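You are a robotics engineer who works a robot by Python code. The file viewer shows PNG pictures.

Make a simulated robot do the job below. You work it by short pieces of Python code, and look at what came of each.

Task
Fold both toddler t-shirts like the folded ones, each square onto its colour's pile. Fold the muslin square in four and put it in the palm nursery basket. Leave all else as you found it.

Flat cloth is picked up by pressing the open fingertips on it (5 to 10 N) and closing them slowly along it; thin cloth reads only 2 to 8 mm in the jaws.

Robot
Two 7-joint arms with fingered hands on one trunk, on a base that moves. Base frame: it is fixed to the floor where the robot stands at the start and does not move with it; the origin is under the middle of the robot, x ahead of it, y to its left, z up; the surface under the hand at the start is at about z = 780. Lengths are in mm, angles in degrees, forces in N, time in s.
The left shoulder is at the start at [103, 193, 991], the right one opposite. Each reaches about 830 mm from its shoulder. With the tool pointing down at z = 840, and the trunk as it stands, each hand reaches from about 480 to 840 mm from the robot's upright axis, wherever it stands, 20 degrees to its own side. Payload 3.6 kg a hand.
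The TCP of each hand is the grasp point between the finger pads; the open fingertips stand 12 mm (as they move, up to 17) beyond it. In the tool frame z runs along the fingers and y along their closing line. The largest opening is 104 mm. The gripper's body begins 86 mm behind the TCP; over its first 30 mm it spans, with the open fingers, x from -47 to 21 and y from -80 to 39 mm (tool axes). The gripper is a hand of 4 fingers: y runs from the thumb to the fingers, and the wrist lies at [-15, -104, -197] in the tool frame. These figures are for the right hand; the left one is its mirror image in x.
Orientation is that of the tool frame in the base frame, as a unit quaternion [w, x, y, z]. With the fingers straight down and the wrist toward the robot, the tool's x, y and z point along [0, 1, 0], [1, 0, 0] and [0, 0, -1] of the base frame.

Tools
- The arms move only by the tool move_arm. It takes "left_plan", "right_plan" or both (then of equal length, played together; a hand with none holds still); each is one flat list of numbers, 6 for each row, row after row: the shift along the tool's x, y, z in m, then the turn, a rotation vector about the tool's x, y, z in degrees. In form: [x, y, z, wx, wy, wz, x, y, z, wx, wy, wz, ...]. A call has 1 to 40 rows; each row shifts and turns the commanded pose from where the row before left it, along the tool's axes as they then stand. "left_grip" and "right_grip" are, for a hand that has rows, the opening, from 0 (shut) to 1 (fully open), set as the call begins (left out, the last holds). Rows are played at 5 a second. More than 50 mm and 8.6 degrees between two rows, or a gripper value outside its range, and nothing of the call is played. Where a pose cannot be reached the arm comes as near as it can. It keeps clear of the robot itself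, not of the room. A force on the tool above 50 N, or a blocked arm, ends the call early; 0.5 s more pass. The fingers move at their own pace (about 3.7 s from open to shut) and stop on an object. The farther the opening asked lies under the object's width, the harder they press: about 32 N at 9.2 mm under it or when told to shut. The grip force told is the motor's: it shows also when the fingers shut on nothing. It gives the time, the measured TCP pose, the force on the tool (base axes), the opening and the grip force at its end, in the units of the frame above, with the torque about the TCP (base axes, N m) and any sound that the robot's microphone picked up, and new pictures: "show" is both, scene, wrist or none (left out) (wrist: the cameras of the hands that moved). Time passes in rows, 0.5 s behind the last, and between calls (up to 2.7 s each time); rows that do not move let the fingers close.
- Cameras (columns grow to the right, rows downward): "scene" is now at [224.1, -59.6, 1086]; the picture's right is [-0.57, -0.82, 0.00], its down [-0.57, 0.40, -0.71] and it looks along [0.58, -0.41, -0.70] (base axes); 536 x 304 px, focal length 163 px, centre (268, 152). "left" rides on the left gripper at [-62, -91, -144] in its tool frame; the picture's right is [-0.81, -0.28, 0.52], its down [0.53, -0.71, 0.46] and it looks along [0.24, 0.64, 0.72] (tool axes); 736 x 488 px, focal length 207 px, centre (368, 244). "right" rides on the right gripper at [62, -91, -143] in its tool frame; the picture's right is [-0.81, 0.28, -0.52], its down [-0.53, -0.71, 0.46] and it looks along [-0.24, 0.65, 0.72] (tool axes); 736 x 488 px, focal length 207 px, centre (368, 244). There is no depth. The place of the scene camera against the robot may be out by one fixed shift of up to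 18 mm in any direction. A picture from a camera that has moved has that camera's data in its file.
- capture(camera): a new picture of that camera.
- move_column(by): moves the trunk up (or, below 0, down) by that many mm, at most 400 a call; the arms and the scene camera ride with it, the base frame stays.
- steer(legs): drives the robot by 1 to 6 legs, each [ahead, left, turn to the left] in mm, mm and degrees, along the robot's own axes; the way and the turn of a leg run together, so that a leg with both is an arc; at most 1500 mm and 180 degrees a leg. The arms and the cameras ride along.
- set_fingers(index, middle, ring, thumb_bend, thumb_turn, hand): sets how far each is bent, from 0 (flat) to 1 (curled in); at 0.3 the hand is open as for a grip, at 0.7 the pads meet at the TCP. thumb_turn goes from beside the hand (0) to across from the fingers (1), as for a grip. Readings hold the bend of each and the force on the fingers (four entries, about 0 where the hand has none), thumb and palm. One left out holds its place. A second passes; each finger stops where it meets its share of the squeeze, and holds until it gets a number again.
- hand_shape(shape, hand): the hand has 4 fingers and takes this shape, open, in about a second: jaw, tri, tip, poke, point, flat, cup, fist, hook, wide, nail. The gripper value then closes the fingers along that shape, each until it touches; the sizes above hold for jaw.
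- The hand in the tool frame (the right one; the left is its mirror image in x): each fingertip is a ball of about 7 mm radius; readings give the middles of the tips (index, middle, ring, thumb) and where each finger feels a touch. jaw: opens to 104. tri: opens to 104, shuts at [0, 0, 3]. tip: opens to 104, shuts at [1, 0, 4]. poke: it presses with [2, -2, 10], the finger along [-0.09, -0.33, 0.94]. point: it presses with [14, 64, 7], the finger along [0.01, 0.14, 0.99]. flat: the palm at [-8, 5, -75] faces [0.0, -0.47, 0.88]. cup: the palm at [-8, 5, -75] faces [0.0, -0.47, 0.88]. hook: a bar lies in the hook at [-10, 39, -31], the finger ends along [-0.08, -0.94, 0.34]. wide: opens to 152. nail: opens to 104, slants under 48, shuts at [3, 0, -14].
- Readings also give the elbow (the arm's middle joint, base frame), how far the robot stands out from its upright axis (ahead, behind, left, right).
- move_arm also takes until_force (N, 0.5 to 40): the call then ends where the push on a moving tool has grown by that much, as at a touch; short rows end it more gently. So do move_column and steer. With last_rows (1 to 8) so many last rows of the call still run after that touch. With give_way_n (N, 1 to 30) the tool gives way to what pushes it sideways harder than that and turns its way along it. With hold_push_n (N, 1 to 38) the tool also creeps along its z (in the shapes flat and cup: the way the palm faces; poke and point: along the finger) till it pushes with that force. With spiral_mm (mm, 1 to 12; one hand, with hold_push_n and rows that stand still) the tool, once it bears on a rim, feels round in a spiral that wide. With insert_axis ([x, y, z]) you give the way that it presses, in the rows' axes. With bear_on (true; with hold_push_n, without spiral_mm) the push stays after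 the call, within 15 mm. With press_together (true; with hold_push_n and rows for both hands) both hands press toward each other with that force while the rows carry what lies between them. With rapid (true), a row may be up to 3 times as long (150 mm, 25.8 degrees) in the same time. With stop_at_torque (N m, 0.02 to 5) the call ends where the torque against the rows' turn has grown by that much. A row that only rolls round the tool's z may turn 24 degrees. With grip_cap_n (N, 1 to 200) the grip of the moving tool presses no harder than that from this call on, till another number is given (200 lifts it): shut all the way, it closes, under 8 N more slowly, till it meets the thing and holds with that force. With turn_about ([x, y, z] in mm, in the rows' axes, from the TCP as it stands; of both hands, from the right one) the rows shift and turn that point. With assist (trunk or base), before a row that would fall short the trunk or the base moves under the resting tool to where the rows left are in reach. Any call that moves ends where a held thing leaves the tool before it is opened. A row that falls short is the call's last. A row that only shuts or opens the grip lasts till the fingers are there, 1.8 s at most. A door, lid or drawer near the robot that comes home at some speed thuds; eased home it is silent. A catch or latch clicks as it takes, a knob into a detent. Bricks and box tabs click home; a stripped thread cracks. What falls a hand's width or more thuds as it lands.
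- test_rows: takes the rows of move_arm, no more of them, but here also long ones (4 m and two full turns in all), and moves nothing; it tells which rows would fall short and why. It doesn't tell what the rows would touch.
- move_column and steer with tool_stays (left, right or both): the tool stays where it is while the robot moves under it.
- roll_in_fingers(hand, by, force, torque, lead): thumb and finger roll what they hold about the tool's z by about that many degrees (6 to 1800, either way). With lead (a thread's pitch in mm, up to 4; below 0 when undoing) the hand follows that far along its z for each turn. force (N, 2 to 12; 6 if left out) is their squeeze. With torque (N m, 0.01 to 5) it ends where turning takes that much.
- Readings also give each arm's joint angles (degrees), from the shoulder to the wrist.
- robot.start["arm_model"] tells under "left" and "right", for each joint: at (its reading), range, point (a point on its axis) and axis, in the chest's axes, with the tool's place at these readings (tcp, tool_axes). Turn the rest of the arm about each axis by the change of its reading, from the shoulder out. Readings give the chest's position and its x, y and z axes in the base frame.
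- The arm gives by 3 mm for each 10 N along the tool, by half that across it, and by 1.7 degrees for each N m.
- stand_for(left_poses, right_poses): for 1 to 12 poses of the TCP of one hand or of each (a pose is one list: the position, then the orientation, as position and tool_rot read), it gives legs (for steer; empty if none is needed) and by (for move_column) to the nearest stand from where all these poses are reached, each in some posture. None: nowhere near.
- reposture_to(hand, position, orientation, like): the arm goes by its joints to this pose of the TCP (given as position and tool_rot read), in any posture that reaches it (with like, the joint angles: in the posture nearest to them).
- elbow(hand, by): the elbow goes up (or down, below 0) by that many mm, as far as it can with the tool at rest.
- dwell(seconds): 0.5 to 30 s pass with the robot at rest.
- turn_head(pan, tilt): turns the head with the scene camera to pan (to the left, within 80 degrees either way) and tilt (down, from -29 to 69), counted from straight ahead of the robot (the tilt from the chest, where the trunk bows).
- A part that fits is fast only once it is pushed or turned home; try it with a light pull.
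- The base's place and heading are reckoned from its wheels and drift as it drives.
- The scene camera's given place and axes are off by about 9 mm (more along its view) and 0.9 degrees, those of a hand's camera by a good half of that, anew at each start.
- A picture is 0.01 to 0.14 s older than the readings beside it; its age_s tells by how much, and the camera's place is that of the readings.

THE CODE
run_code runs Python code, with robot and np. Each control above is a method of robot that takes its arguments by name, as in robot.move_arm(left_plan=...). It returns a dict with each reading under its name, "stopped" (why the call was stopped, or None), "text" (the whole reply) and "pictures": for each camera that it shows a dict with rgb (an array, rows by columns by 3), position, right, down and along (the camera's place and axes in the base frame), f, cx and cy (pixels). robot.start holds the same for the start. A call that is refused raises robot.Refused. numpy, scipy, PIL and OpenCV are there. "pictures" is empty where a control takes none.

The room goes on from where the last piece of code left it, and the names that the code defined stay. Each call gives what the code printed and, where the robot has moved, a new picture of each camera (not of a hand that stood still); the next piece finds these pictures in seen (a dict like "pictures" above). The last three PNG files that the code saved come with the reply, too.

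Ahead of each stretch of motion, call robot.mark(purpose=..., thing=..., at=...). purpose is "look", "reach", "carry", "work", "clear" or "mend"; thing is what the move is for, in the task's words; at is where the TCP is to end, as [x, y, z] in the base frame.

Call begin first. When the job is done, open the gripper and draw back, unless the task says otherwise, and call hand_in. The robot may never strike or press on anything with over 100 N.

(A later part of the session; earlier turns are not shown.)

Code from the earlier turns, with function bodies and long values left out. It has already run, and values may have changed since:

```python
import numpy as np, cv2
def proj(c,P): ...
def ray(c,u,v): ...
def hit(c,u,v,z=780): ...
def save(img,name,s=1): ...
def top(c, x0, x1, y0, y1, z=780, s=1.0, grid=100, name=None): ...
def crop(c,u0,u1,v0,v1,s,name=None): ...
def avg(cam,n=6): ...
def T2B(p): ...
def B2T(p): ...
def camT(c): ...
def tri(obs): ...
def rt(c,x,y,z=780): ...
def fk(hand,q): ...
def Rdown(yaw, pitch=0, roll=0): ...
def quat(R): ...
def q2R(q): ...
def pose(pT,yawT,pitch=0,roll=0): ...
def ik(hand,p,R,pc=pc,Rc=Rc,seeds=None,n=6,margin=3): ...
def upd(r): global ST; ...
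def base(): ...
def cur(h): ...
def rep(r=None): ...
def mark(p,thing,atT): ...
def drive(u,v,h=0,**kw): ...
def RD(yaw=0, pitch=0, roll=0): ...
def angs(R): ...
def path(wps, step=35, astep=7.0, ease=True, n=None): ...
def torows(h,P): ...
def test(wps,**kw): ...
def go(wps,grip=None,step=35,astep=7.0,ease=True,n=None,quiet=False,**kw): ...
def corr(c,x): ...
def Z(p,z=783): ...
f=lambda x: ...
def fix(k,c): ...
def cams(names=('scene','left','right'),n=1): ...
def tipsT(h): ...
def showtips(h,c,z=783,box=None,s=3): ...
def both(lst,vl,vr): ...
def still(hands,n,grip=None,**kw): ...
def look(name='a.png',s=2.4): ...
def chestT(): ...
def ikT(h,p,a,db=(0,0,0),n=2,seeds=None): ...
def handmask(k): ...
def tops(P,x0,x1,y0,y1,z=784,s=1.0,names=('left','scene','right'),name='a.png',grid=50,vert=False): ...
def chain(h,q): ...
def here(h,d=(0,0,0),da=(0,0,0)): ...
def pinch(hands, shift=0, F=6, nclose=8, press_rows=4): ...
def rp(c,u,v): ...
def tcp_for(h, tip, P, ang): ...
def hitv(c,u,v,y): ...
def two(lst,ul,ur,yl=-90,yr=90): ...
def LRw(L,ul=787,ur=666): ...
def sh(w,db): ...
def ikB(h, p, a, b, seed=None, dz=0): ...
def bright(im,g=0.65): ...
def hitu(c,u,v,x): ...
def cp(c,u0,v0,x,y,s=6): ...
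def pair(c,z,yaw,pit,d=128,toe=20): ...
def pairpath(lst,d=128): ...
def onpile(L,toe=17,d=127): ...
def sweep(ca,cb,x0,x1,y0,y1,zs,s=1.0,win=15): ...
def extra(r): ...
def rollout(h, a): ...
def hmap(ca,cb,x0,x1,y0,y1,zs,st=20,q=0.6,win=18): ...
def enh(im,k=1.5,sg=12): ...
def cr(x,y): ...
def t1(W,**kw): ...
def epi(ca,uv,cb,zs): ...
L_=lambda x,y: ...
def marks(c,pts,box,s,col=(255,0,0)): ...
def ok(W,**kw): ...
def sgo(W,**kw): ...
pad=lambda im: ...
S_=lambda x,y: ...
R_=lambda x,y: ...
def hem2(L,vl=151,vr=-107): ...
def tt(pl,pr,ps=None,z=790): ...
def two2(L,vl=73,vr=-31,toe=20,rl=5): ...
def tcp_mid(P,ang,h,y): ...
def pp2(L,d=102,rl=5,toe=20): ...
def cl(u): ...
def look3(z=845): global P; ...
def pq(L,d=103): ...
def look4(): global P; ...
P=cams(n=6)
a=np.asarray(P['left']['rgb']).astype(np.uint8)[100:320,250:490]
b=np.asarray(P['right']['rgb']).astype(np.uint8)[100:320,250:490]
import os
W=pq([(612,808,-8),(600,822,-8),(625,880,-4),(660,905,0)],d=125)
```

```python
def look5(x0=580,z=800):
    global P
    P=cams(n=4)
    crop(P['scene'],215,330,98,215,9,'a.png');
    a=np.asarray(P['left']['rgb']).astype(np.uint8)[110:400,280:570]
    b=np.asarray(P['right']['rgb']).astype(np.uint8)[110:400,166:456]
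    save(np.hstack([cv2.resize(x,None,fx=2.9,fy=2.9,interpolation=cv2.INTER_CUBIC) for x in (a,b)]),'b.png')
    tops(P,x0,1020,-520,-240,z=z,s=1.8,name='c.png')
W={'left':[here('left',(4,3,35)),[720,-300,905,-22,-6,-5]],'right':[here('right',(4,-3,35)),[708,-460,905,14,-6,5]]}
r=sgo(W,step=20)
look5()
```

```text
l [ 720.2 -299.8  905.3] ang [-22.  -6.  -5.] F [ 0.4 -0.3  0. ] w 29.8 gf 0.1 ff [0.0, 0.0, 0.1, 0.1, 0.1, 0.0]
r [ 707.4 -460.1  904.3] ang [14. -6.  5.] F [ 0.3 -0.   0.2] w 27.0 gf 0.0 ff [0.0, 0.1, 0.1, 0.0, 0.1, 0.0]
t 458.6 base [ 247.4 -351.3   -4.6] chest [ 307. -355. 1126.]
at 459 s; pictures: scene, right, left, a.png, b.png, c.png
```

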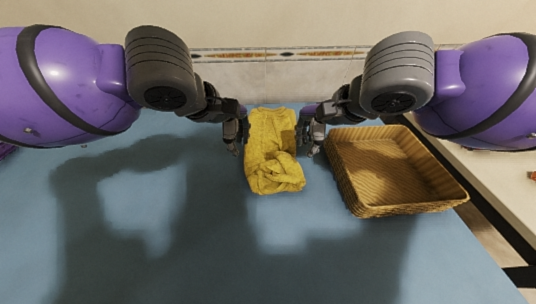

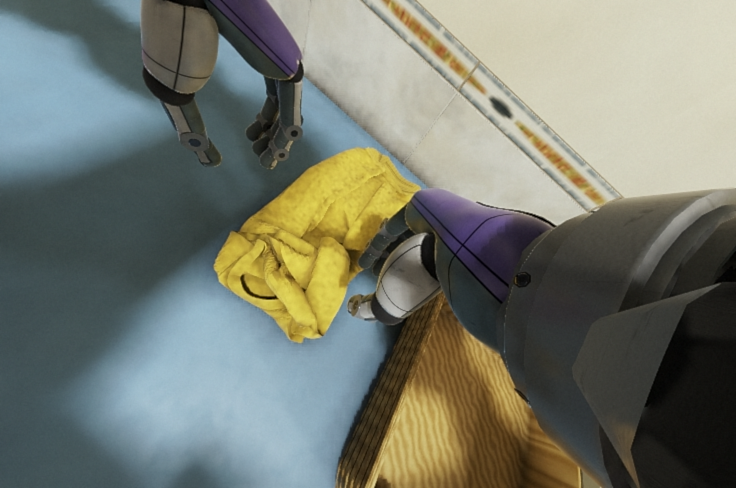

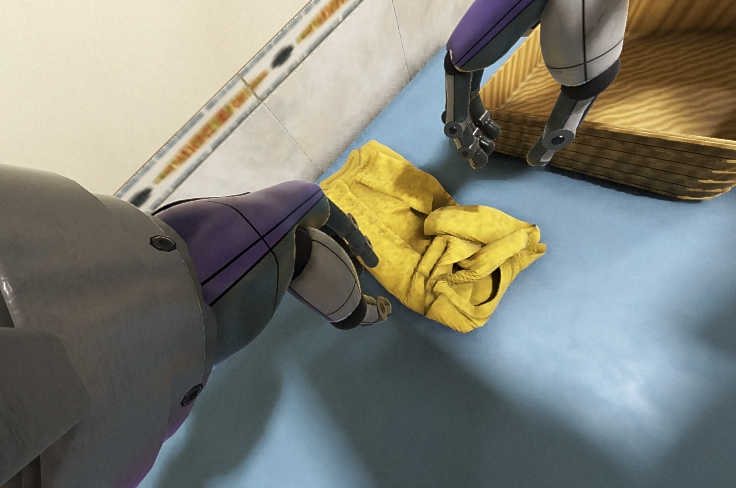

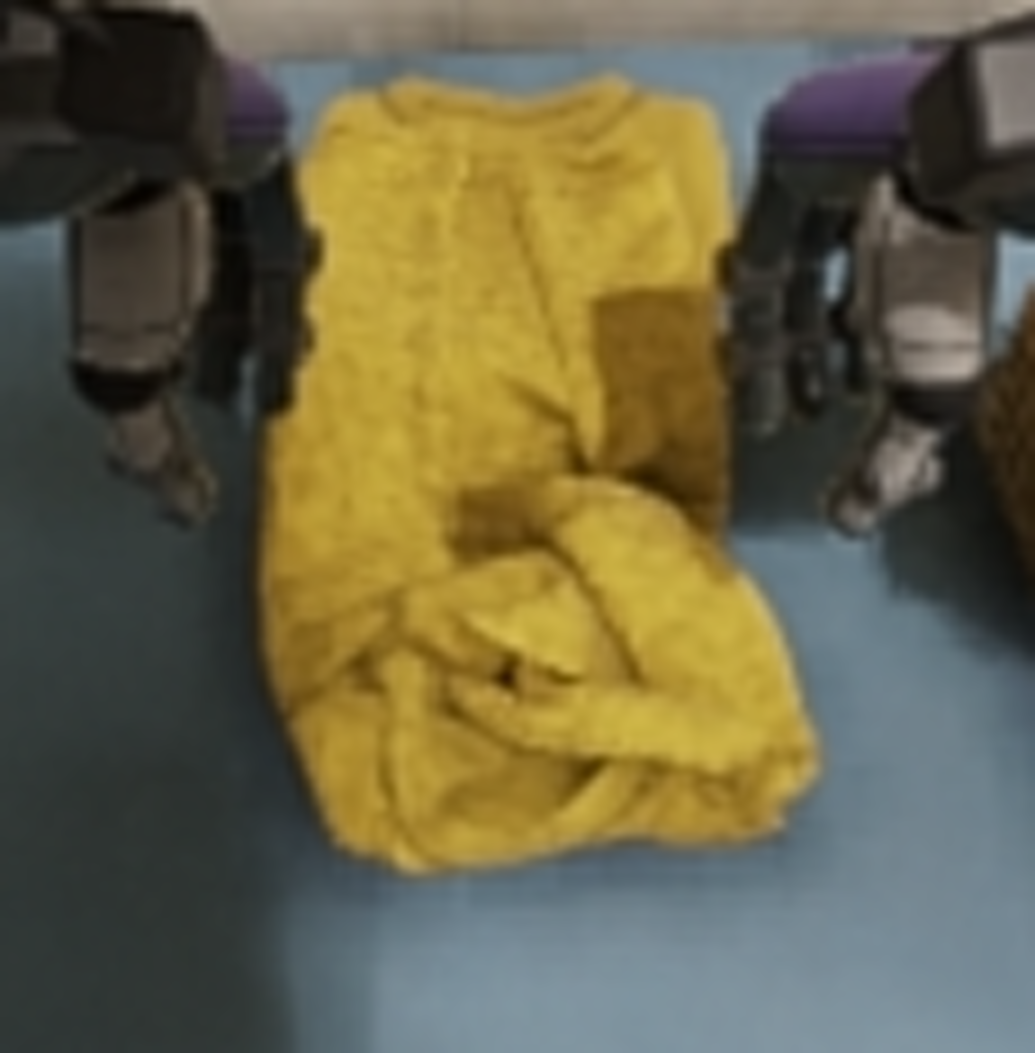

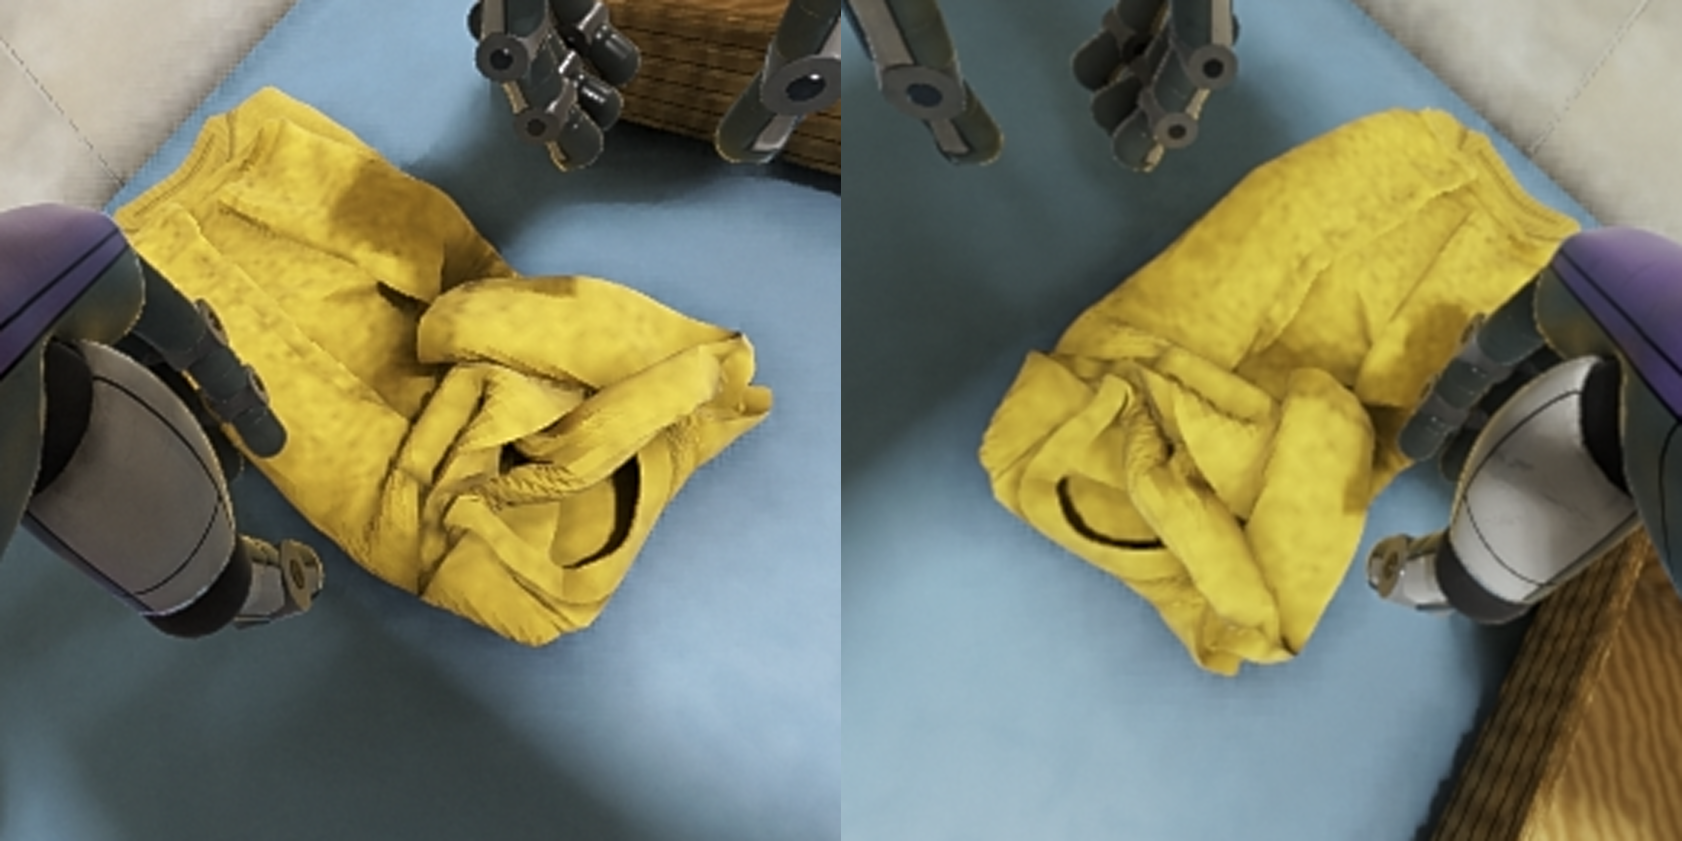

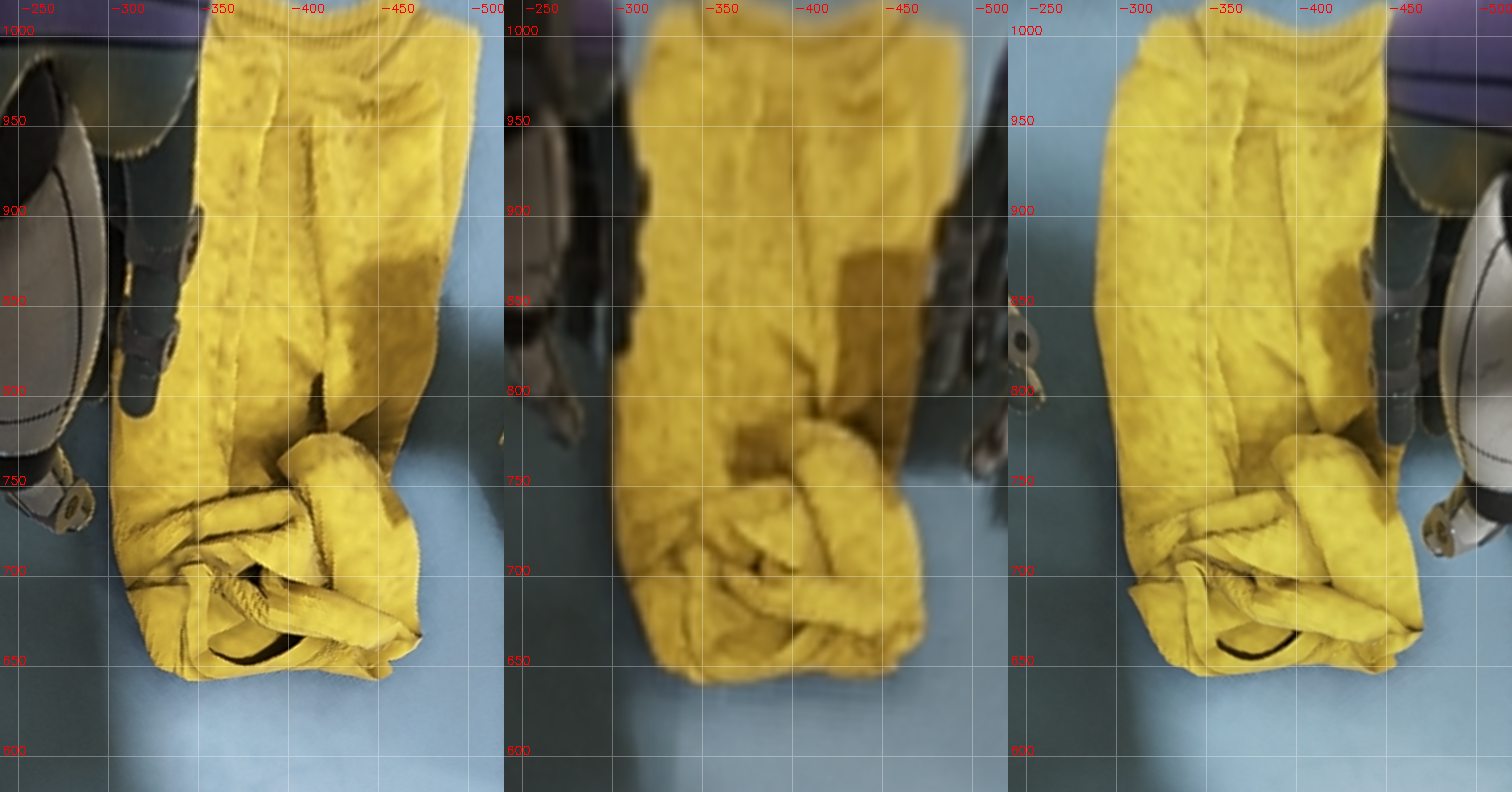

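```python
P=cams(n=10)
ims=[top(P[k],625,810,-490,-280,z=805,s=4,grid=0) for k in ('left','right')]
ims=[enh(i,1.0,25) for i in ims]
for im in ims:
    for x in range(640,810,20): cv2.putText(im,str(x),(2,int((810-x)*4)+4),0,0.45,(255,0,0),1);cv2.line(im,(36,int((810-x)*4)),(46,int((810-x)*4)),(255,0,0),1)
    for y in range(-480,-280,20): cv2.putText(im,str(y),(int((-280-y)*4)-18,12),0,0.45,(255,0,0),1);cv2.line(im,(int((-280-y)*4),16),(int((-280-y)*4),26),(255,0,0),1)
save(np.hstack(ims),'a.png')
hmap(P['left'],P['right'],630,800,-480,-290,np.arange(778,860,1.5),st=10,win=12,q=0.5)
```

```text
-300 -310 -320 -330 -340 -350 -360 -370 -380 -390 -400 -410 -420 -430 -440 -450 -460 -470
 790  812    .    .  817  818  821  823  826  833  838  838  829  833  812  812  809  815  812
 780  809  782    .    .  814  811  812  806    .  839  821  823  824  814  812    .    .    .
 770  803  800  803  808  808  808  806  800  805  839  824  806  818  817  815    .    .  802
 760  799  800  808  854  803  802  806  800  821  824  826  817  820  821  818  847    .  796
 750  797  797  802  803  805  806  805  803  805  814  830  830  826  820  820  817    .  812
 740  796  797  802  806  800  805  803  805  811    .  826  830  829  824  818  817  817  830
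 730  796  797  803  809    .  811  811  812  818  824  827  827  829  824  823  821  838  823
 720  796  796  803  811  815  815  823  824  824  826  826  824  826  826  823  821  853  802
 710  794  794  805  809  815  827  824  827  824  826  824  818  820  826  824  820  817    .
 700  793  850    .  811  815  821  814  814  815  820  811  812  812  821  820  818  812  812
 690    .    .  821  833  815  818  817  815  815  818  814  812  809  809  799  812  809  808
 680    .  803  803  809  809  809  808  815  851  823  824  814  808  808  800  800  808  805
 670    .  802  802  803  806  806  803  805  800  802  853  845  811  806  779    .  814    .
 660  781  799  799  799  803    .  782  859  809  809  815  815  814  785  826  821    .    .
 650  778  791  793  778    .    .  784    .  815  814  815  817    .    .  806    .  820  817
 640  778  778  788  778  785  829    .    .  820  818  826    .  787  778  844    .  826  812
at 459 s; pictures: a.png
```

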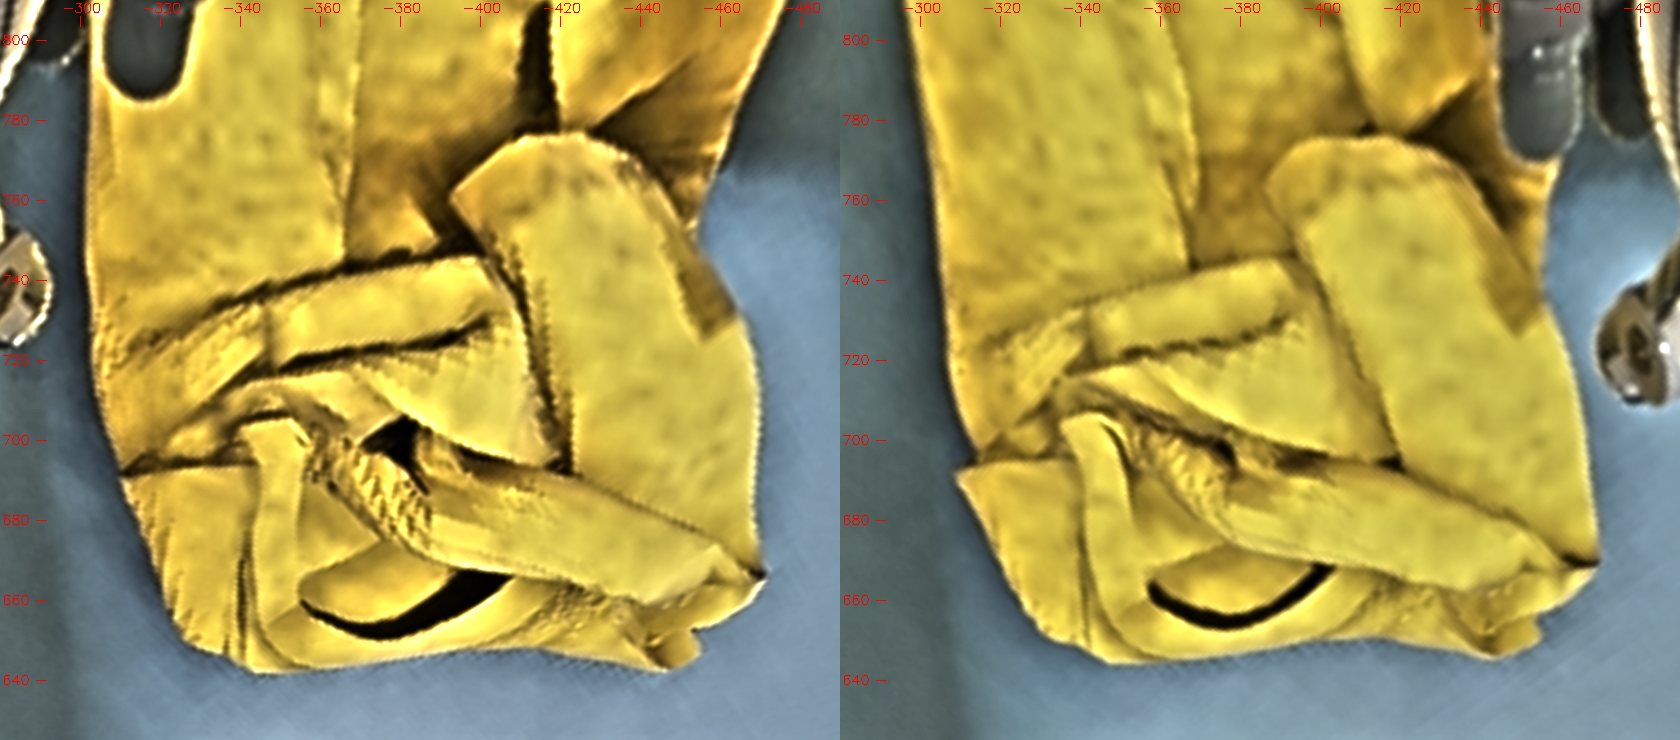

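```python
mark('mend','yellow t-shirt',[610,-292,905])
r=drive(150,-343,-4.6)
P=cams(n=4)
tops(P,580,1020,-520,-240,z=803,s=1.8,name='c.png')
```

```text
l [ 623.6 -292.4  905. ] ang [-22.  -6.  -5.] F [ 0.7 -0.3 -0.2] w 29.8 gf 0.1 ff [0.1, 0.0, 0.0, 0.0, 0.0, 0.0]
r [ 610.7 -452.5  904.1] ang [14. -6.  5.] F [ 0.4 -0.5 -0.1] w 27.0 gf 0.1 ff [0.0, 0.0, 0.0, 0.0, 0.0, 0.1]
t 460.2 base [ 146.9 -342.1   -4.8] chest [ 211. -346. 1126.]
at 460 s; pictures: scene, right, left, c.png
```

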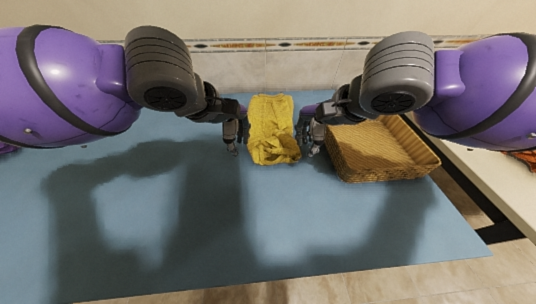

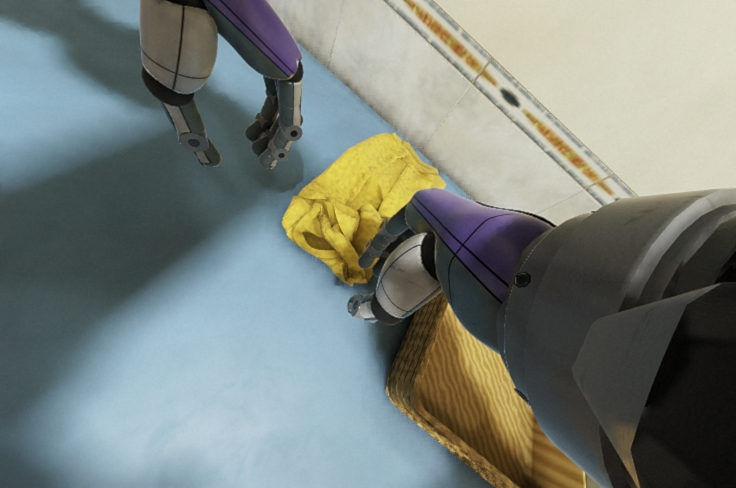

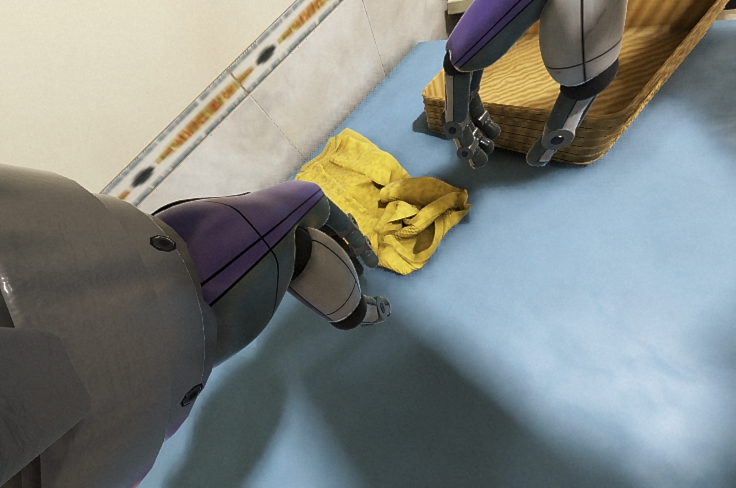

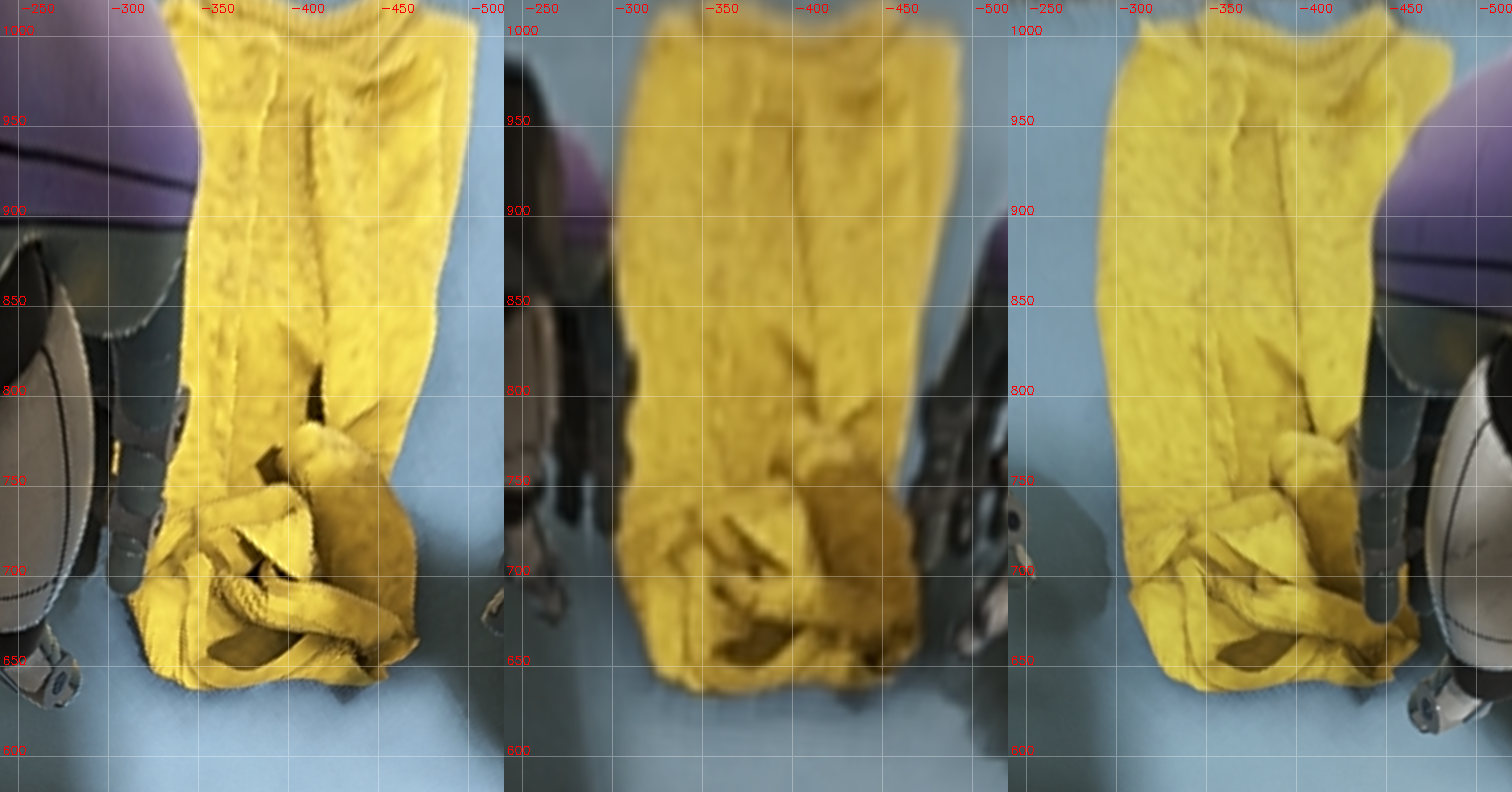

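```python
aL=(-12,-3,-4);aR=(18,0,5)
W={'left':[tcp_for('left',1,(675,-322,865),aL),tcp_for('left',1,(684,-327,822),aL)],'right':[[790,-440,905,*aR],[850,-425,858,*aR]]}
mark('mend','yellow t-shirt',W['left'][-1][:3])
r=sgo(W,step=25,grip=0.25,quiet=True)
r=go({'right':[here('right',(0,0,-26))]},step=3,until_force=2.5,ease=False,quiet=True)
r=go({'left':[here('left',(0,0,-28))]},step=3,until_force=1.5,ease=False)
r=pinch(['left'],shift=-6,F=6)
print(tipsT('left').round(),tipsT('right').round())
r=go({'left':[here('left',(-12,0,32))]},step=10)
P=cams(n=3)
a=np.asarray(P['left']['rgb']).astype(np.uint8)[130:420,290:580]
b=np.asarray(P['right']['rgb']).astype(np.uint8)[130:420,20:310]
save(np.hstack([cv2.resize(x,None,fx=2.9,fy=2.9,interpolation=cv2.INTER_CUBIC) for x in (a,b)]),'b.png')
```

```text
STOPPED stopped in row 9 (right hand): the force on the tool changed by as much as was asked; the commanded pose now lies on the row's line, as far along as the tool got
STOPPED: stopped in row 10 (left hand): the force on the tool changed by as much as was asked; the commanded pose now lies on the row's line, as far along as the tool got
l [ 660.8 -332.2  802.8] ang [-12.  -3.  -4.] F [ 0.7 -0.4  0.7] w 26.2 gf 0.1 ff [0.0, 0.0, 0.0, 0.0, 0.0, 0.0]
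r [ 849.4 -424.9  837.5] ang [18.  0.  5.] F [ 0.2 -0.7  1.9] w 25.1 gf 0.1 ff [0.1, 0.0, 0.0, 0.1, 0.1, 0.0]
t 468.5 base [ 146.5 -342.1   -4.8] chest [ 210. -346. 1127.]
pressed [([661.3, -332.5, 799.9], 5.1)]
l [ 655.7 -331.6  797.9] ang [-12.  -3.  -4.] F [ 2.2 -1.1  5.4] w 0.0 gf 31.8 ff [0.0, 0.1, 0.0, 0.0, 0.0, 0.0]
r [ 849.3 -424.5  837.7] ang [18.  0.  5.] F [0.6 0.  1.1] w 8.9 gf 1.0 ff [0.1, 0.0, 0.1, 0.0, 0.1, 0.1]
t 474.1 base [ 146.5 -342.1   -4.8] chest [ 210. -346. 1127.]
[[ 659. -339.  793.]
 [ 662. -324.  792.]
 [ 661. -304.  795.]
 [ 650. -331.  794.]] [[ 858. -415.  834.]
 [ 864. -431.  834.]
 [ 863. -448.  835.]
 [ 835. -428.  835.]]
l [ 642.8 -331.3  826.4] ang [-12.  -3.  -4.] F [ 0.5 -0.6 -0.5] w 0.0 gf 32.1 ff [0.0, 0.0, 0.0, 0.1, 0.0, 0.1]
r [ 849.5 -424.6  837.5] ang [18.  0.  5.] F [ 0.6 -0.2  1.1] w 4.0 gf 0.4 ff [0.1, 0.0, 0.0, 0.1, 0.1, 0.0]
t 475.7 base [ 146.5 -342.1   -4.8] chest [ 210. -346. 1127.]
at 476 s; pictures: scene, right, left, b.png
```

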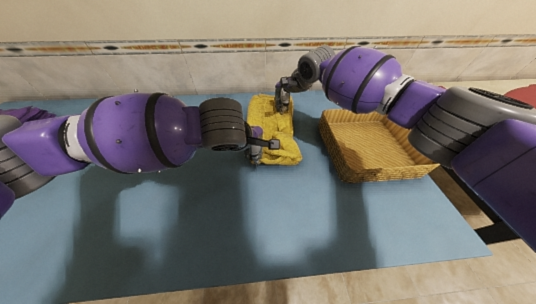

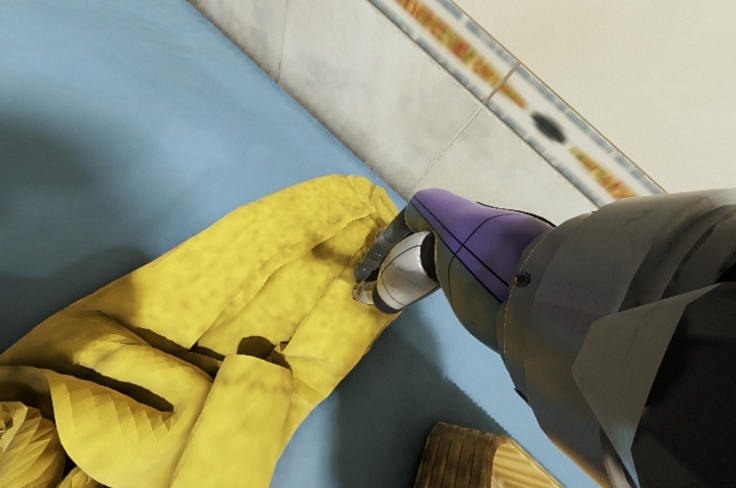

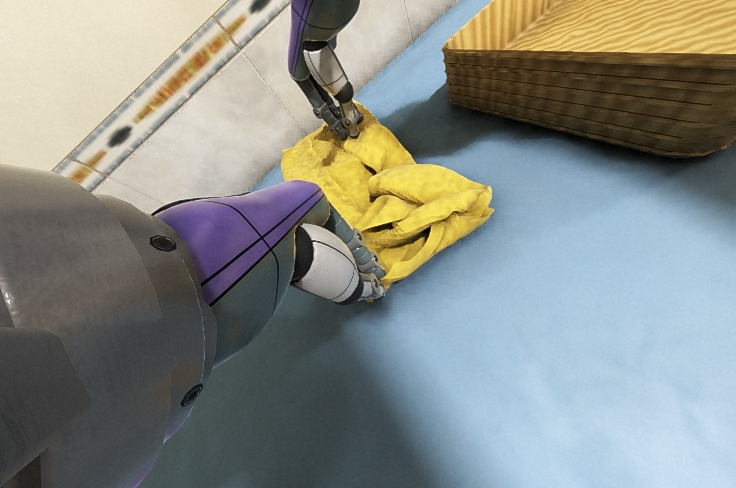

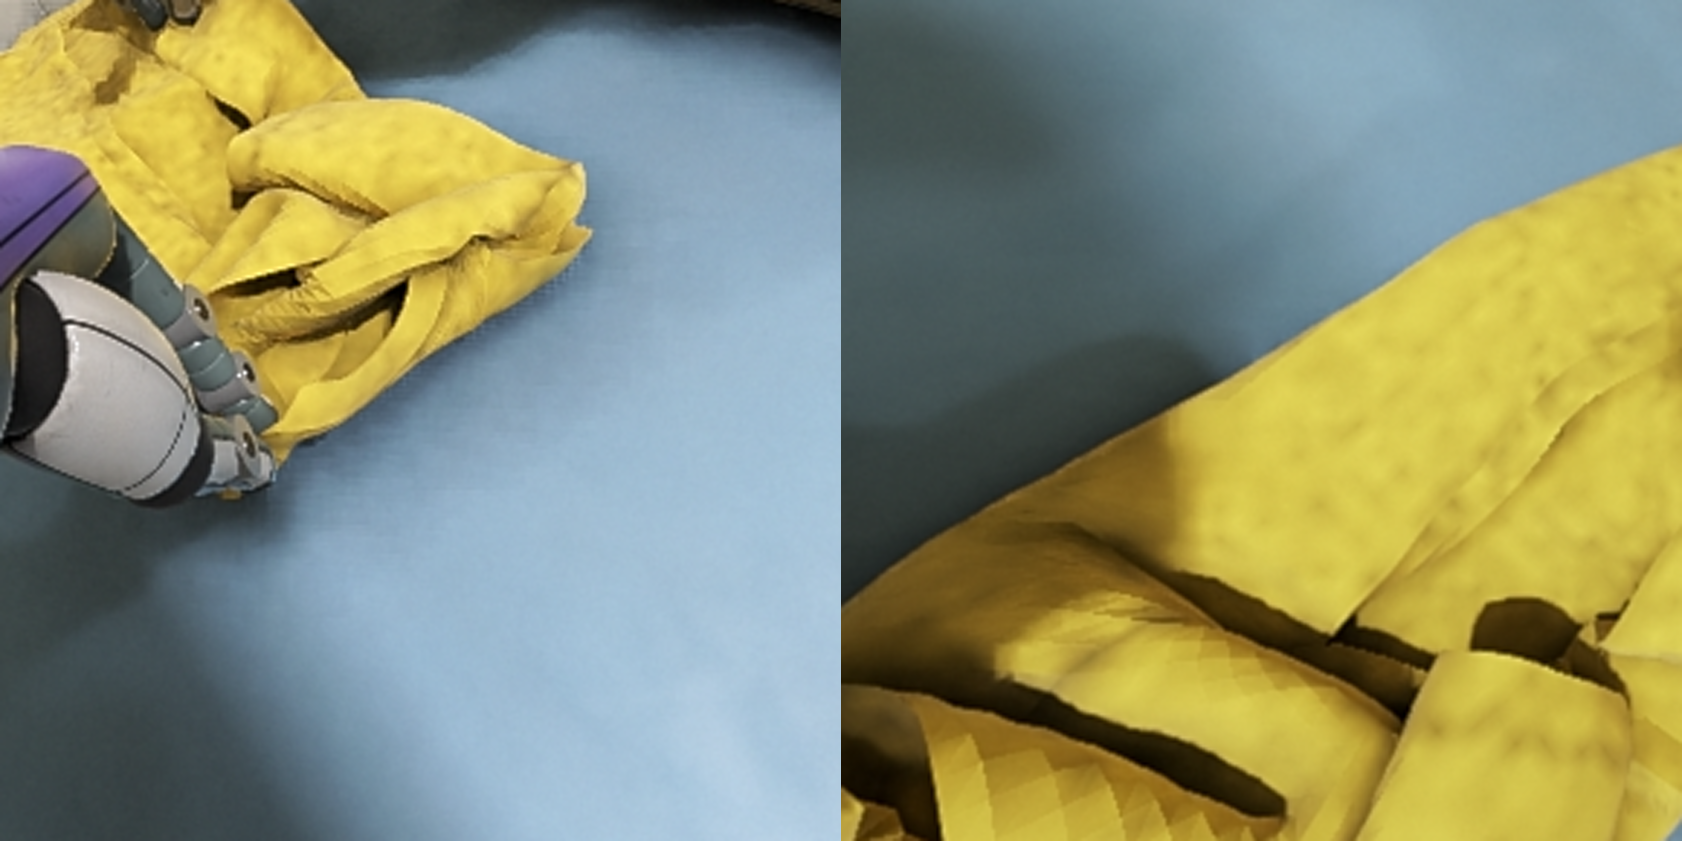

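```python
r=sgo({'left':[[618,-324,842,-12,-10,-4],[598,-320,835,-12,-16,-4]]},step=10,until_force=2.5)
P=cams(n=3)
a=np.asarray(P['left']['rgb']).astype(np.uint8)[110:360,290:540]
save(cv2.resize(a,None,fx=4,fy=4,interpolation=cv2.INTER_CUBIC),'b.png')
crop(P['scene'],225,325,85,185,10,'a.png');
```

```text
l [ 598.1 -320.1  834.9] ang [-12. -16.  -4.] F [ 1.7 -0.9 -0.2] w 0.0 gf 31.6 ff [0.0, 0.0, 0.1, 0.0, 0.0, 0.1]
r [ 849.4 -424.5  837.5] ang [18. -0.  5.] F [-0.4 -0.3  1. ] w 2.9 gf 0.5 ff [0.0, 0.0, 0.0, 0.1, 0.0, 0.1]
t 478.4 base [ 146.5 -342.1   -4.8] chest [ 210. -346. 1126.]
at 482 s; pictures: scene, left, b.png, a.png
```

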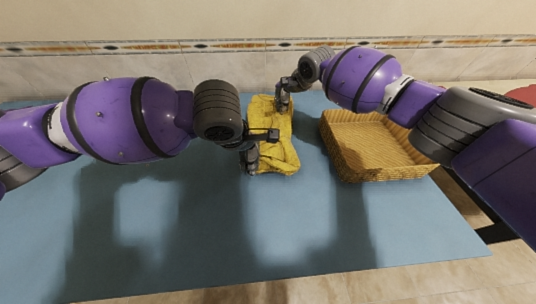

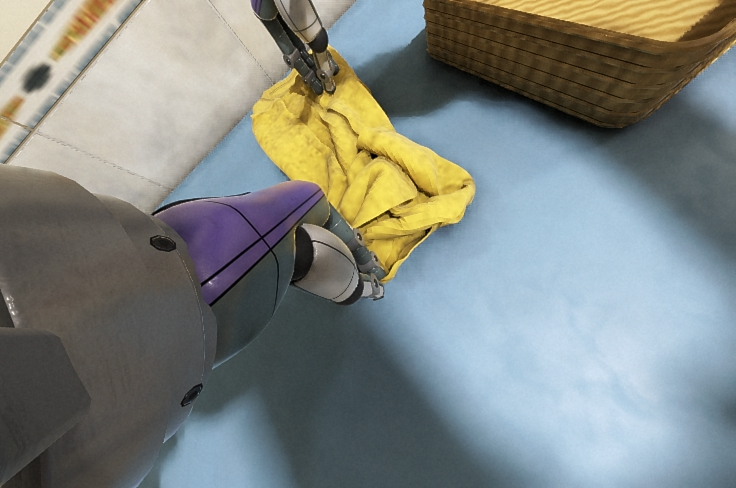

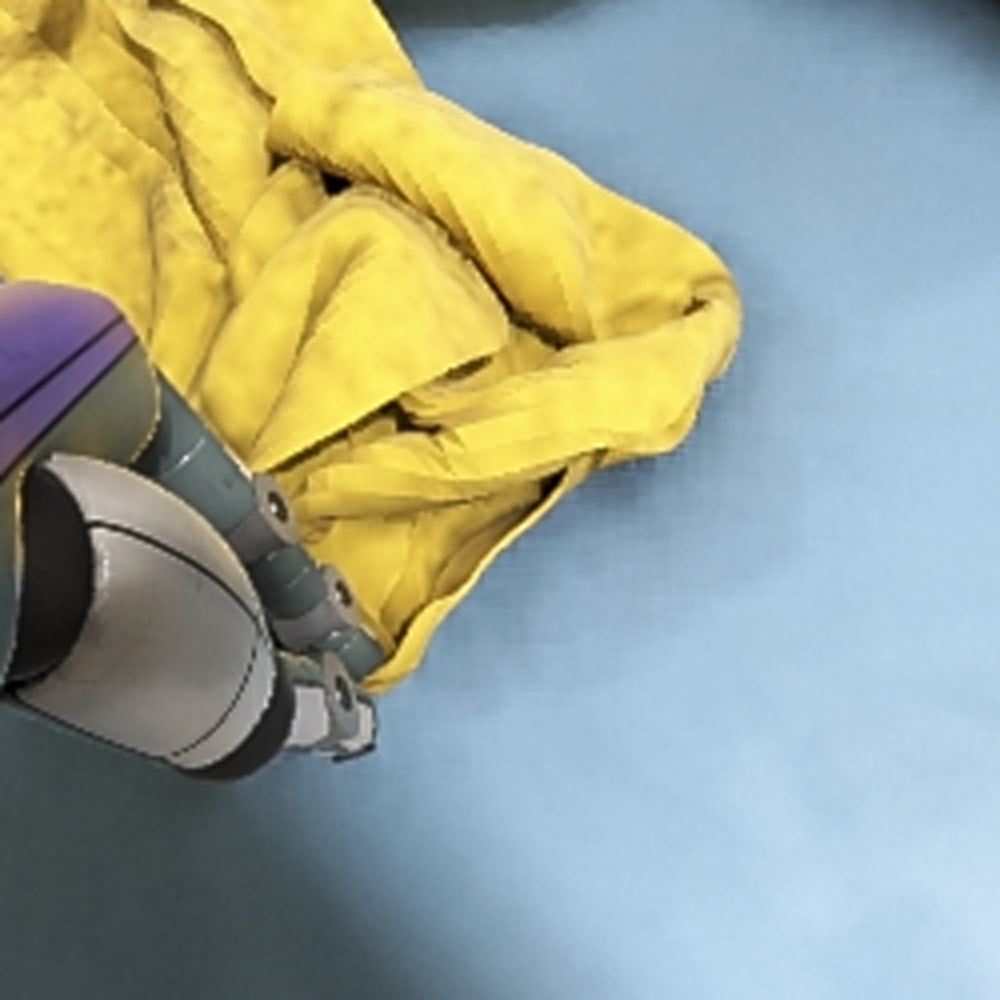

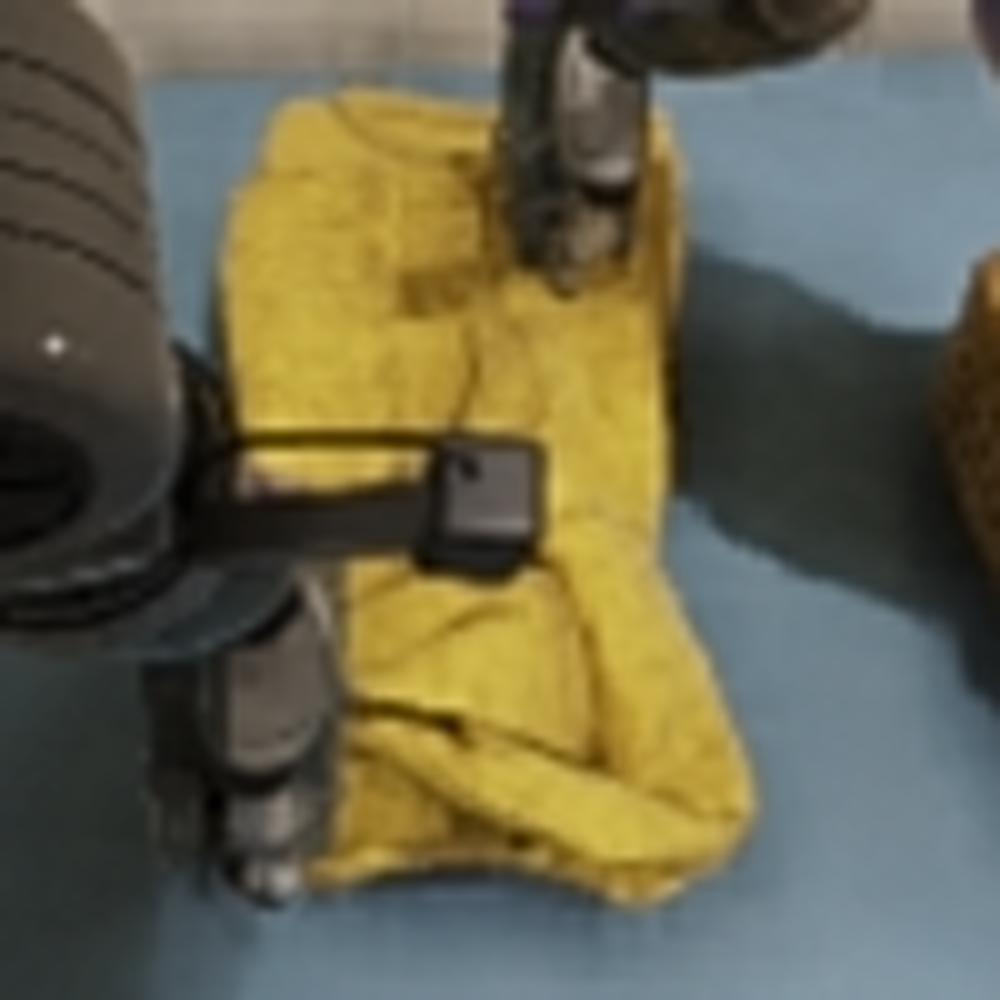

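```python
r=sgo({'left':[[596,-322,806,-12,-12,-4]]},step=10,quiet=True)
r=sgo({'left':[[580,-320,808,-12,-14,-4]]},n=4,ease=False,grip=0.25,quiet=True)
r=sgo({'left':[[585,-318,850,-14,-10,-4],[615,-305,880,-18,-10,-5]]},step=16)
P=cams(n=6)
a=np.asarray(P['left']['rgb']).astype(np.uint8)[110:360,310:560]
save(cv2.resize(a,None,fx=4,fy=4,interpolation=cv2.INTER_CUBIC),'b.png')
def zoomtop(names,x0,x1,y0,y1,z,s=4,name='a.png',k=0.8):
    ims=[enh(top(P[n],x0,x1,y0,y1,z=z,s=s,grid=0),k,25) for n in names]
    for im in ims:
        for x in range(int(np.ceil(x0/20)*20),int(x1),20): cv2.putText(im,str(x),(2,int((x1-x)*s)+4),0,0.45,(255,0,0),1);cv2.line(im,(36,int((x1-x)*s)),(46,int((x1-x)*s)),(255,0,0),1)
        for y in range(int(np.ceil(y0/20)*20),int(y1),20): cv2.putText(im,str(y),(int((y1-y)*s)-18,12),0,0.45,(255,0,0),1);cv2.line(im,(int((y1-y)*s),16),(int((y1-y)*s),26),(255,0,0),1)
    save(np.hstack(ims),name)
zoomtop(('left','scene'),560,800,-490,-280,803)
```

```text
l [ 616.1 -305.2  879.6] ang [-18. -10.  -5.] F [ 0.3 -0.4 -0.1] w 27.4 gf 0.1 ff [0.0, 0.0, 0.0, 0.0, 0.0, 0.0]
r [ 849.3 -424.5  837.6] ang [18. -0.  5.] F [-0.3 -0.5  1. ] w 2.9 gf 0.5 ff [0.0, 0.1, 0.0, 0.0, 0.0, 0.0]
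t 490.8 base [ 146.6 -342.1   -4.8] chest [ 210. -346. 1127.]
at 491 s; pictures: scene, left, b.png, a.png
```

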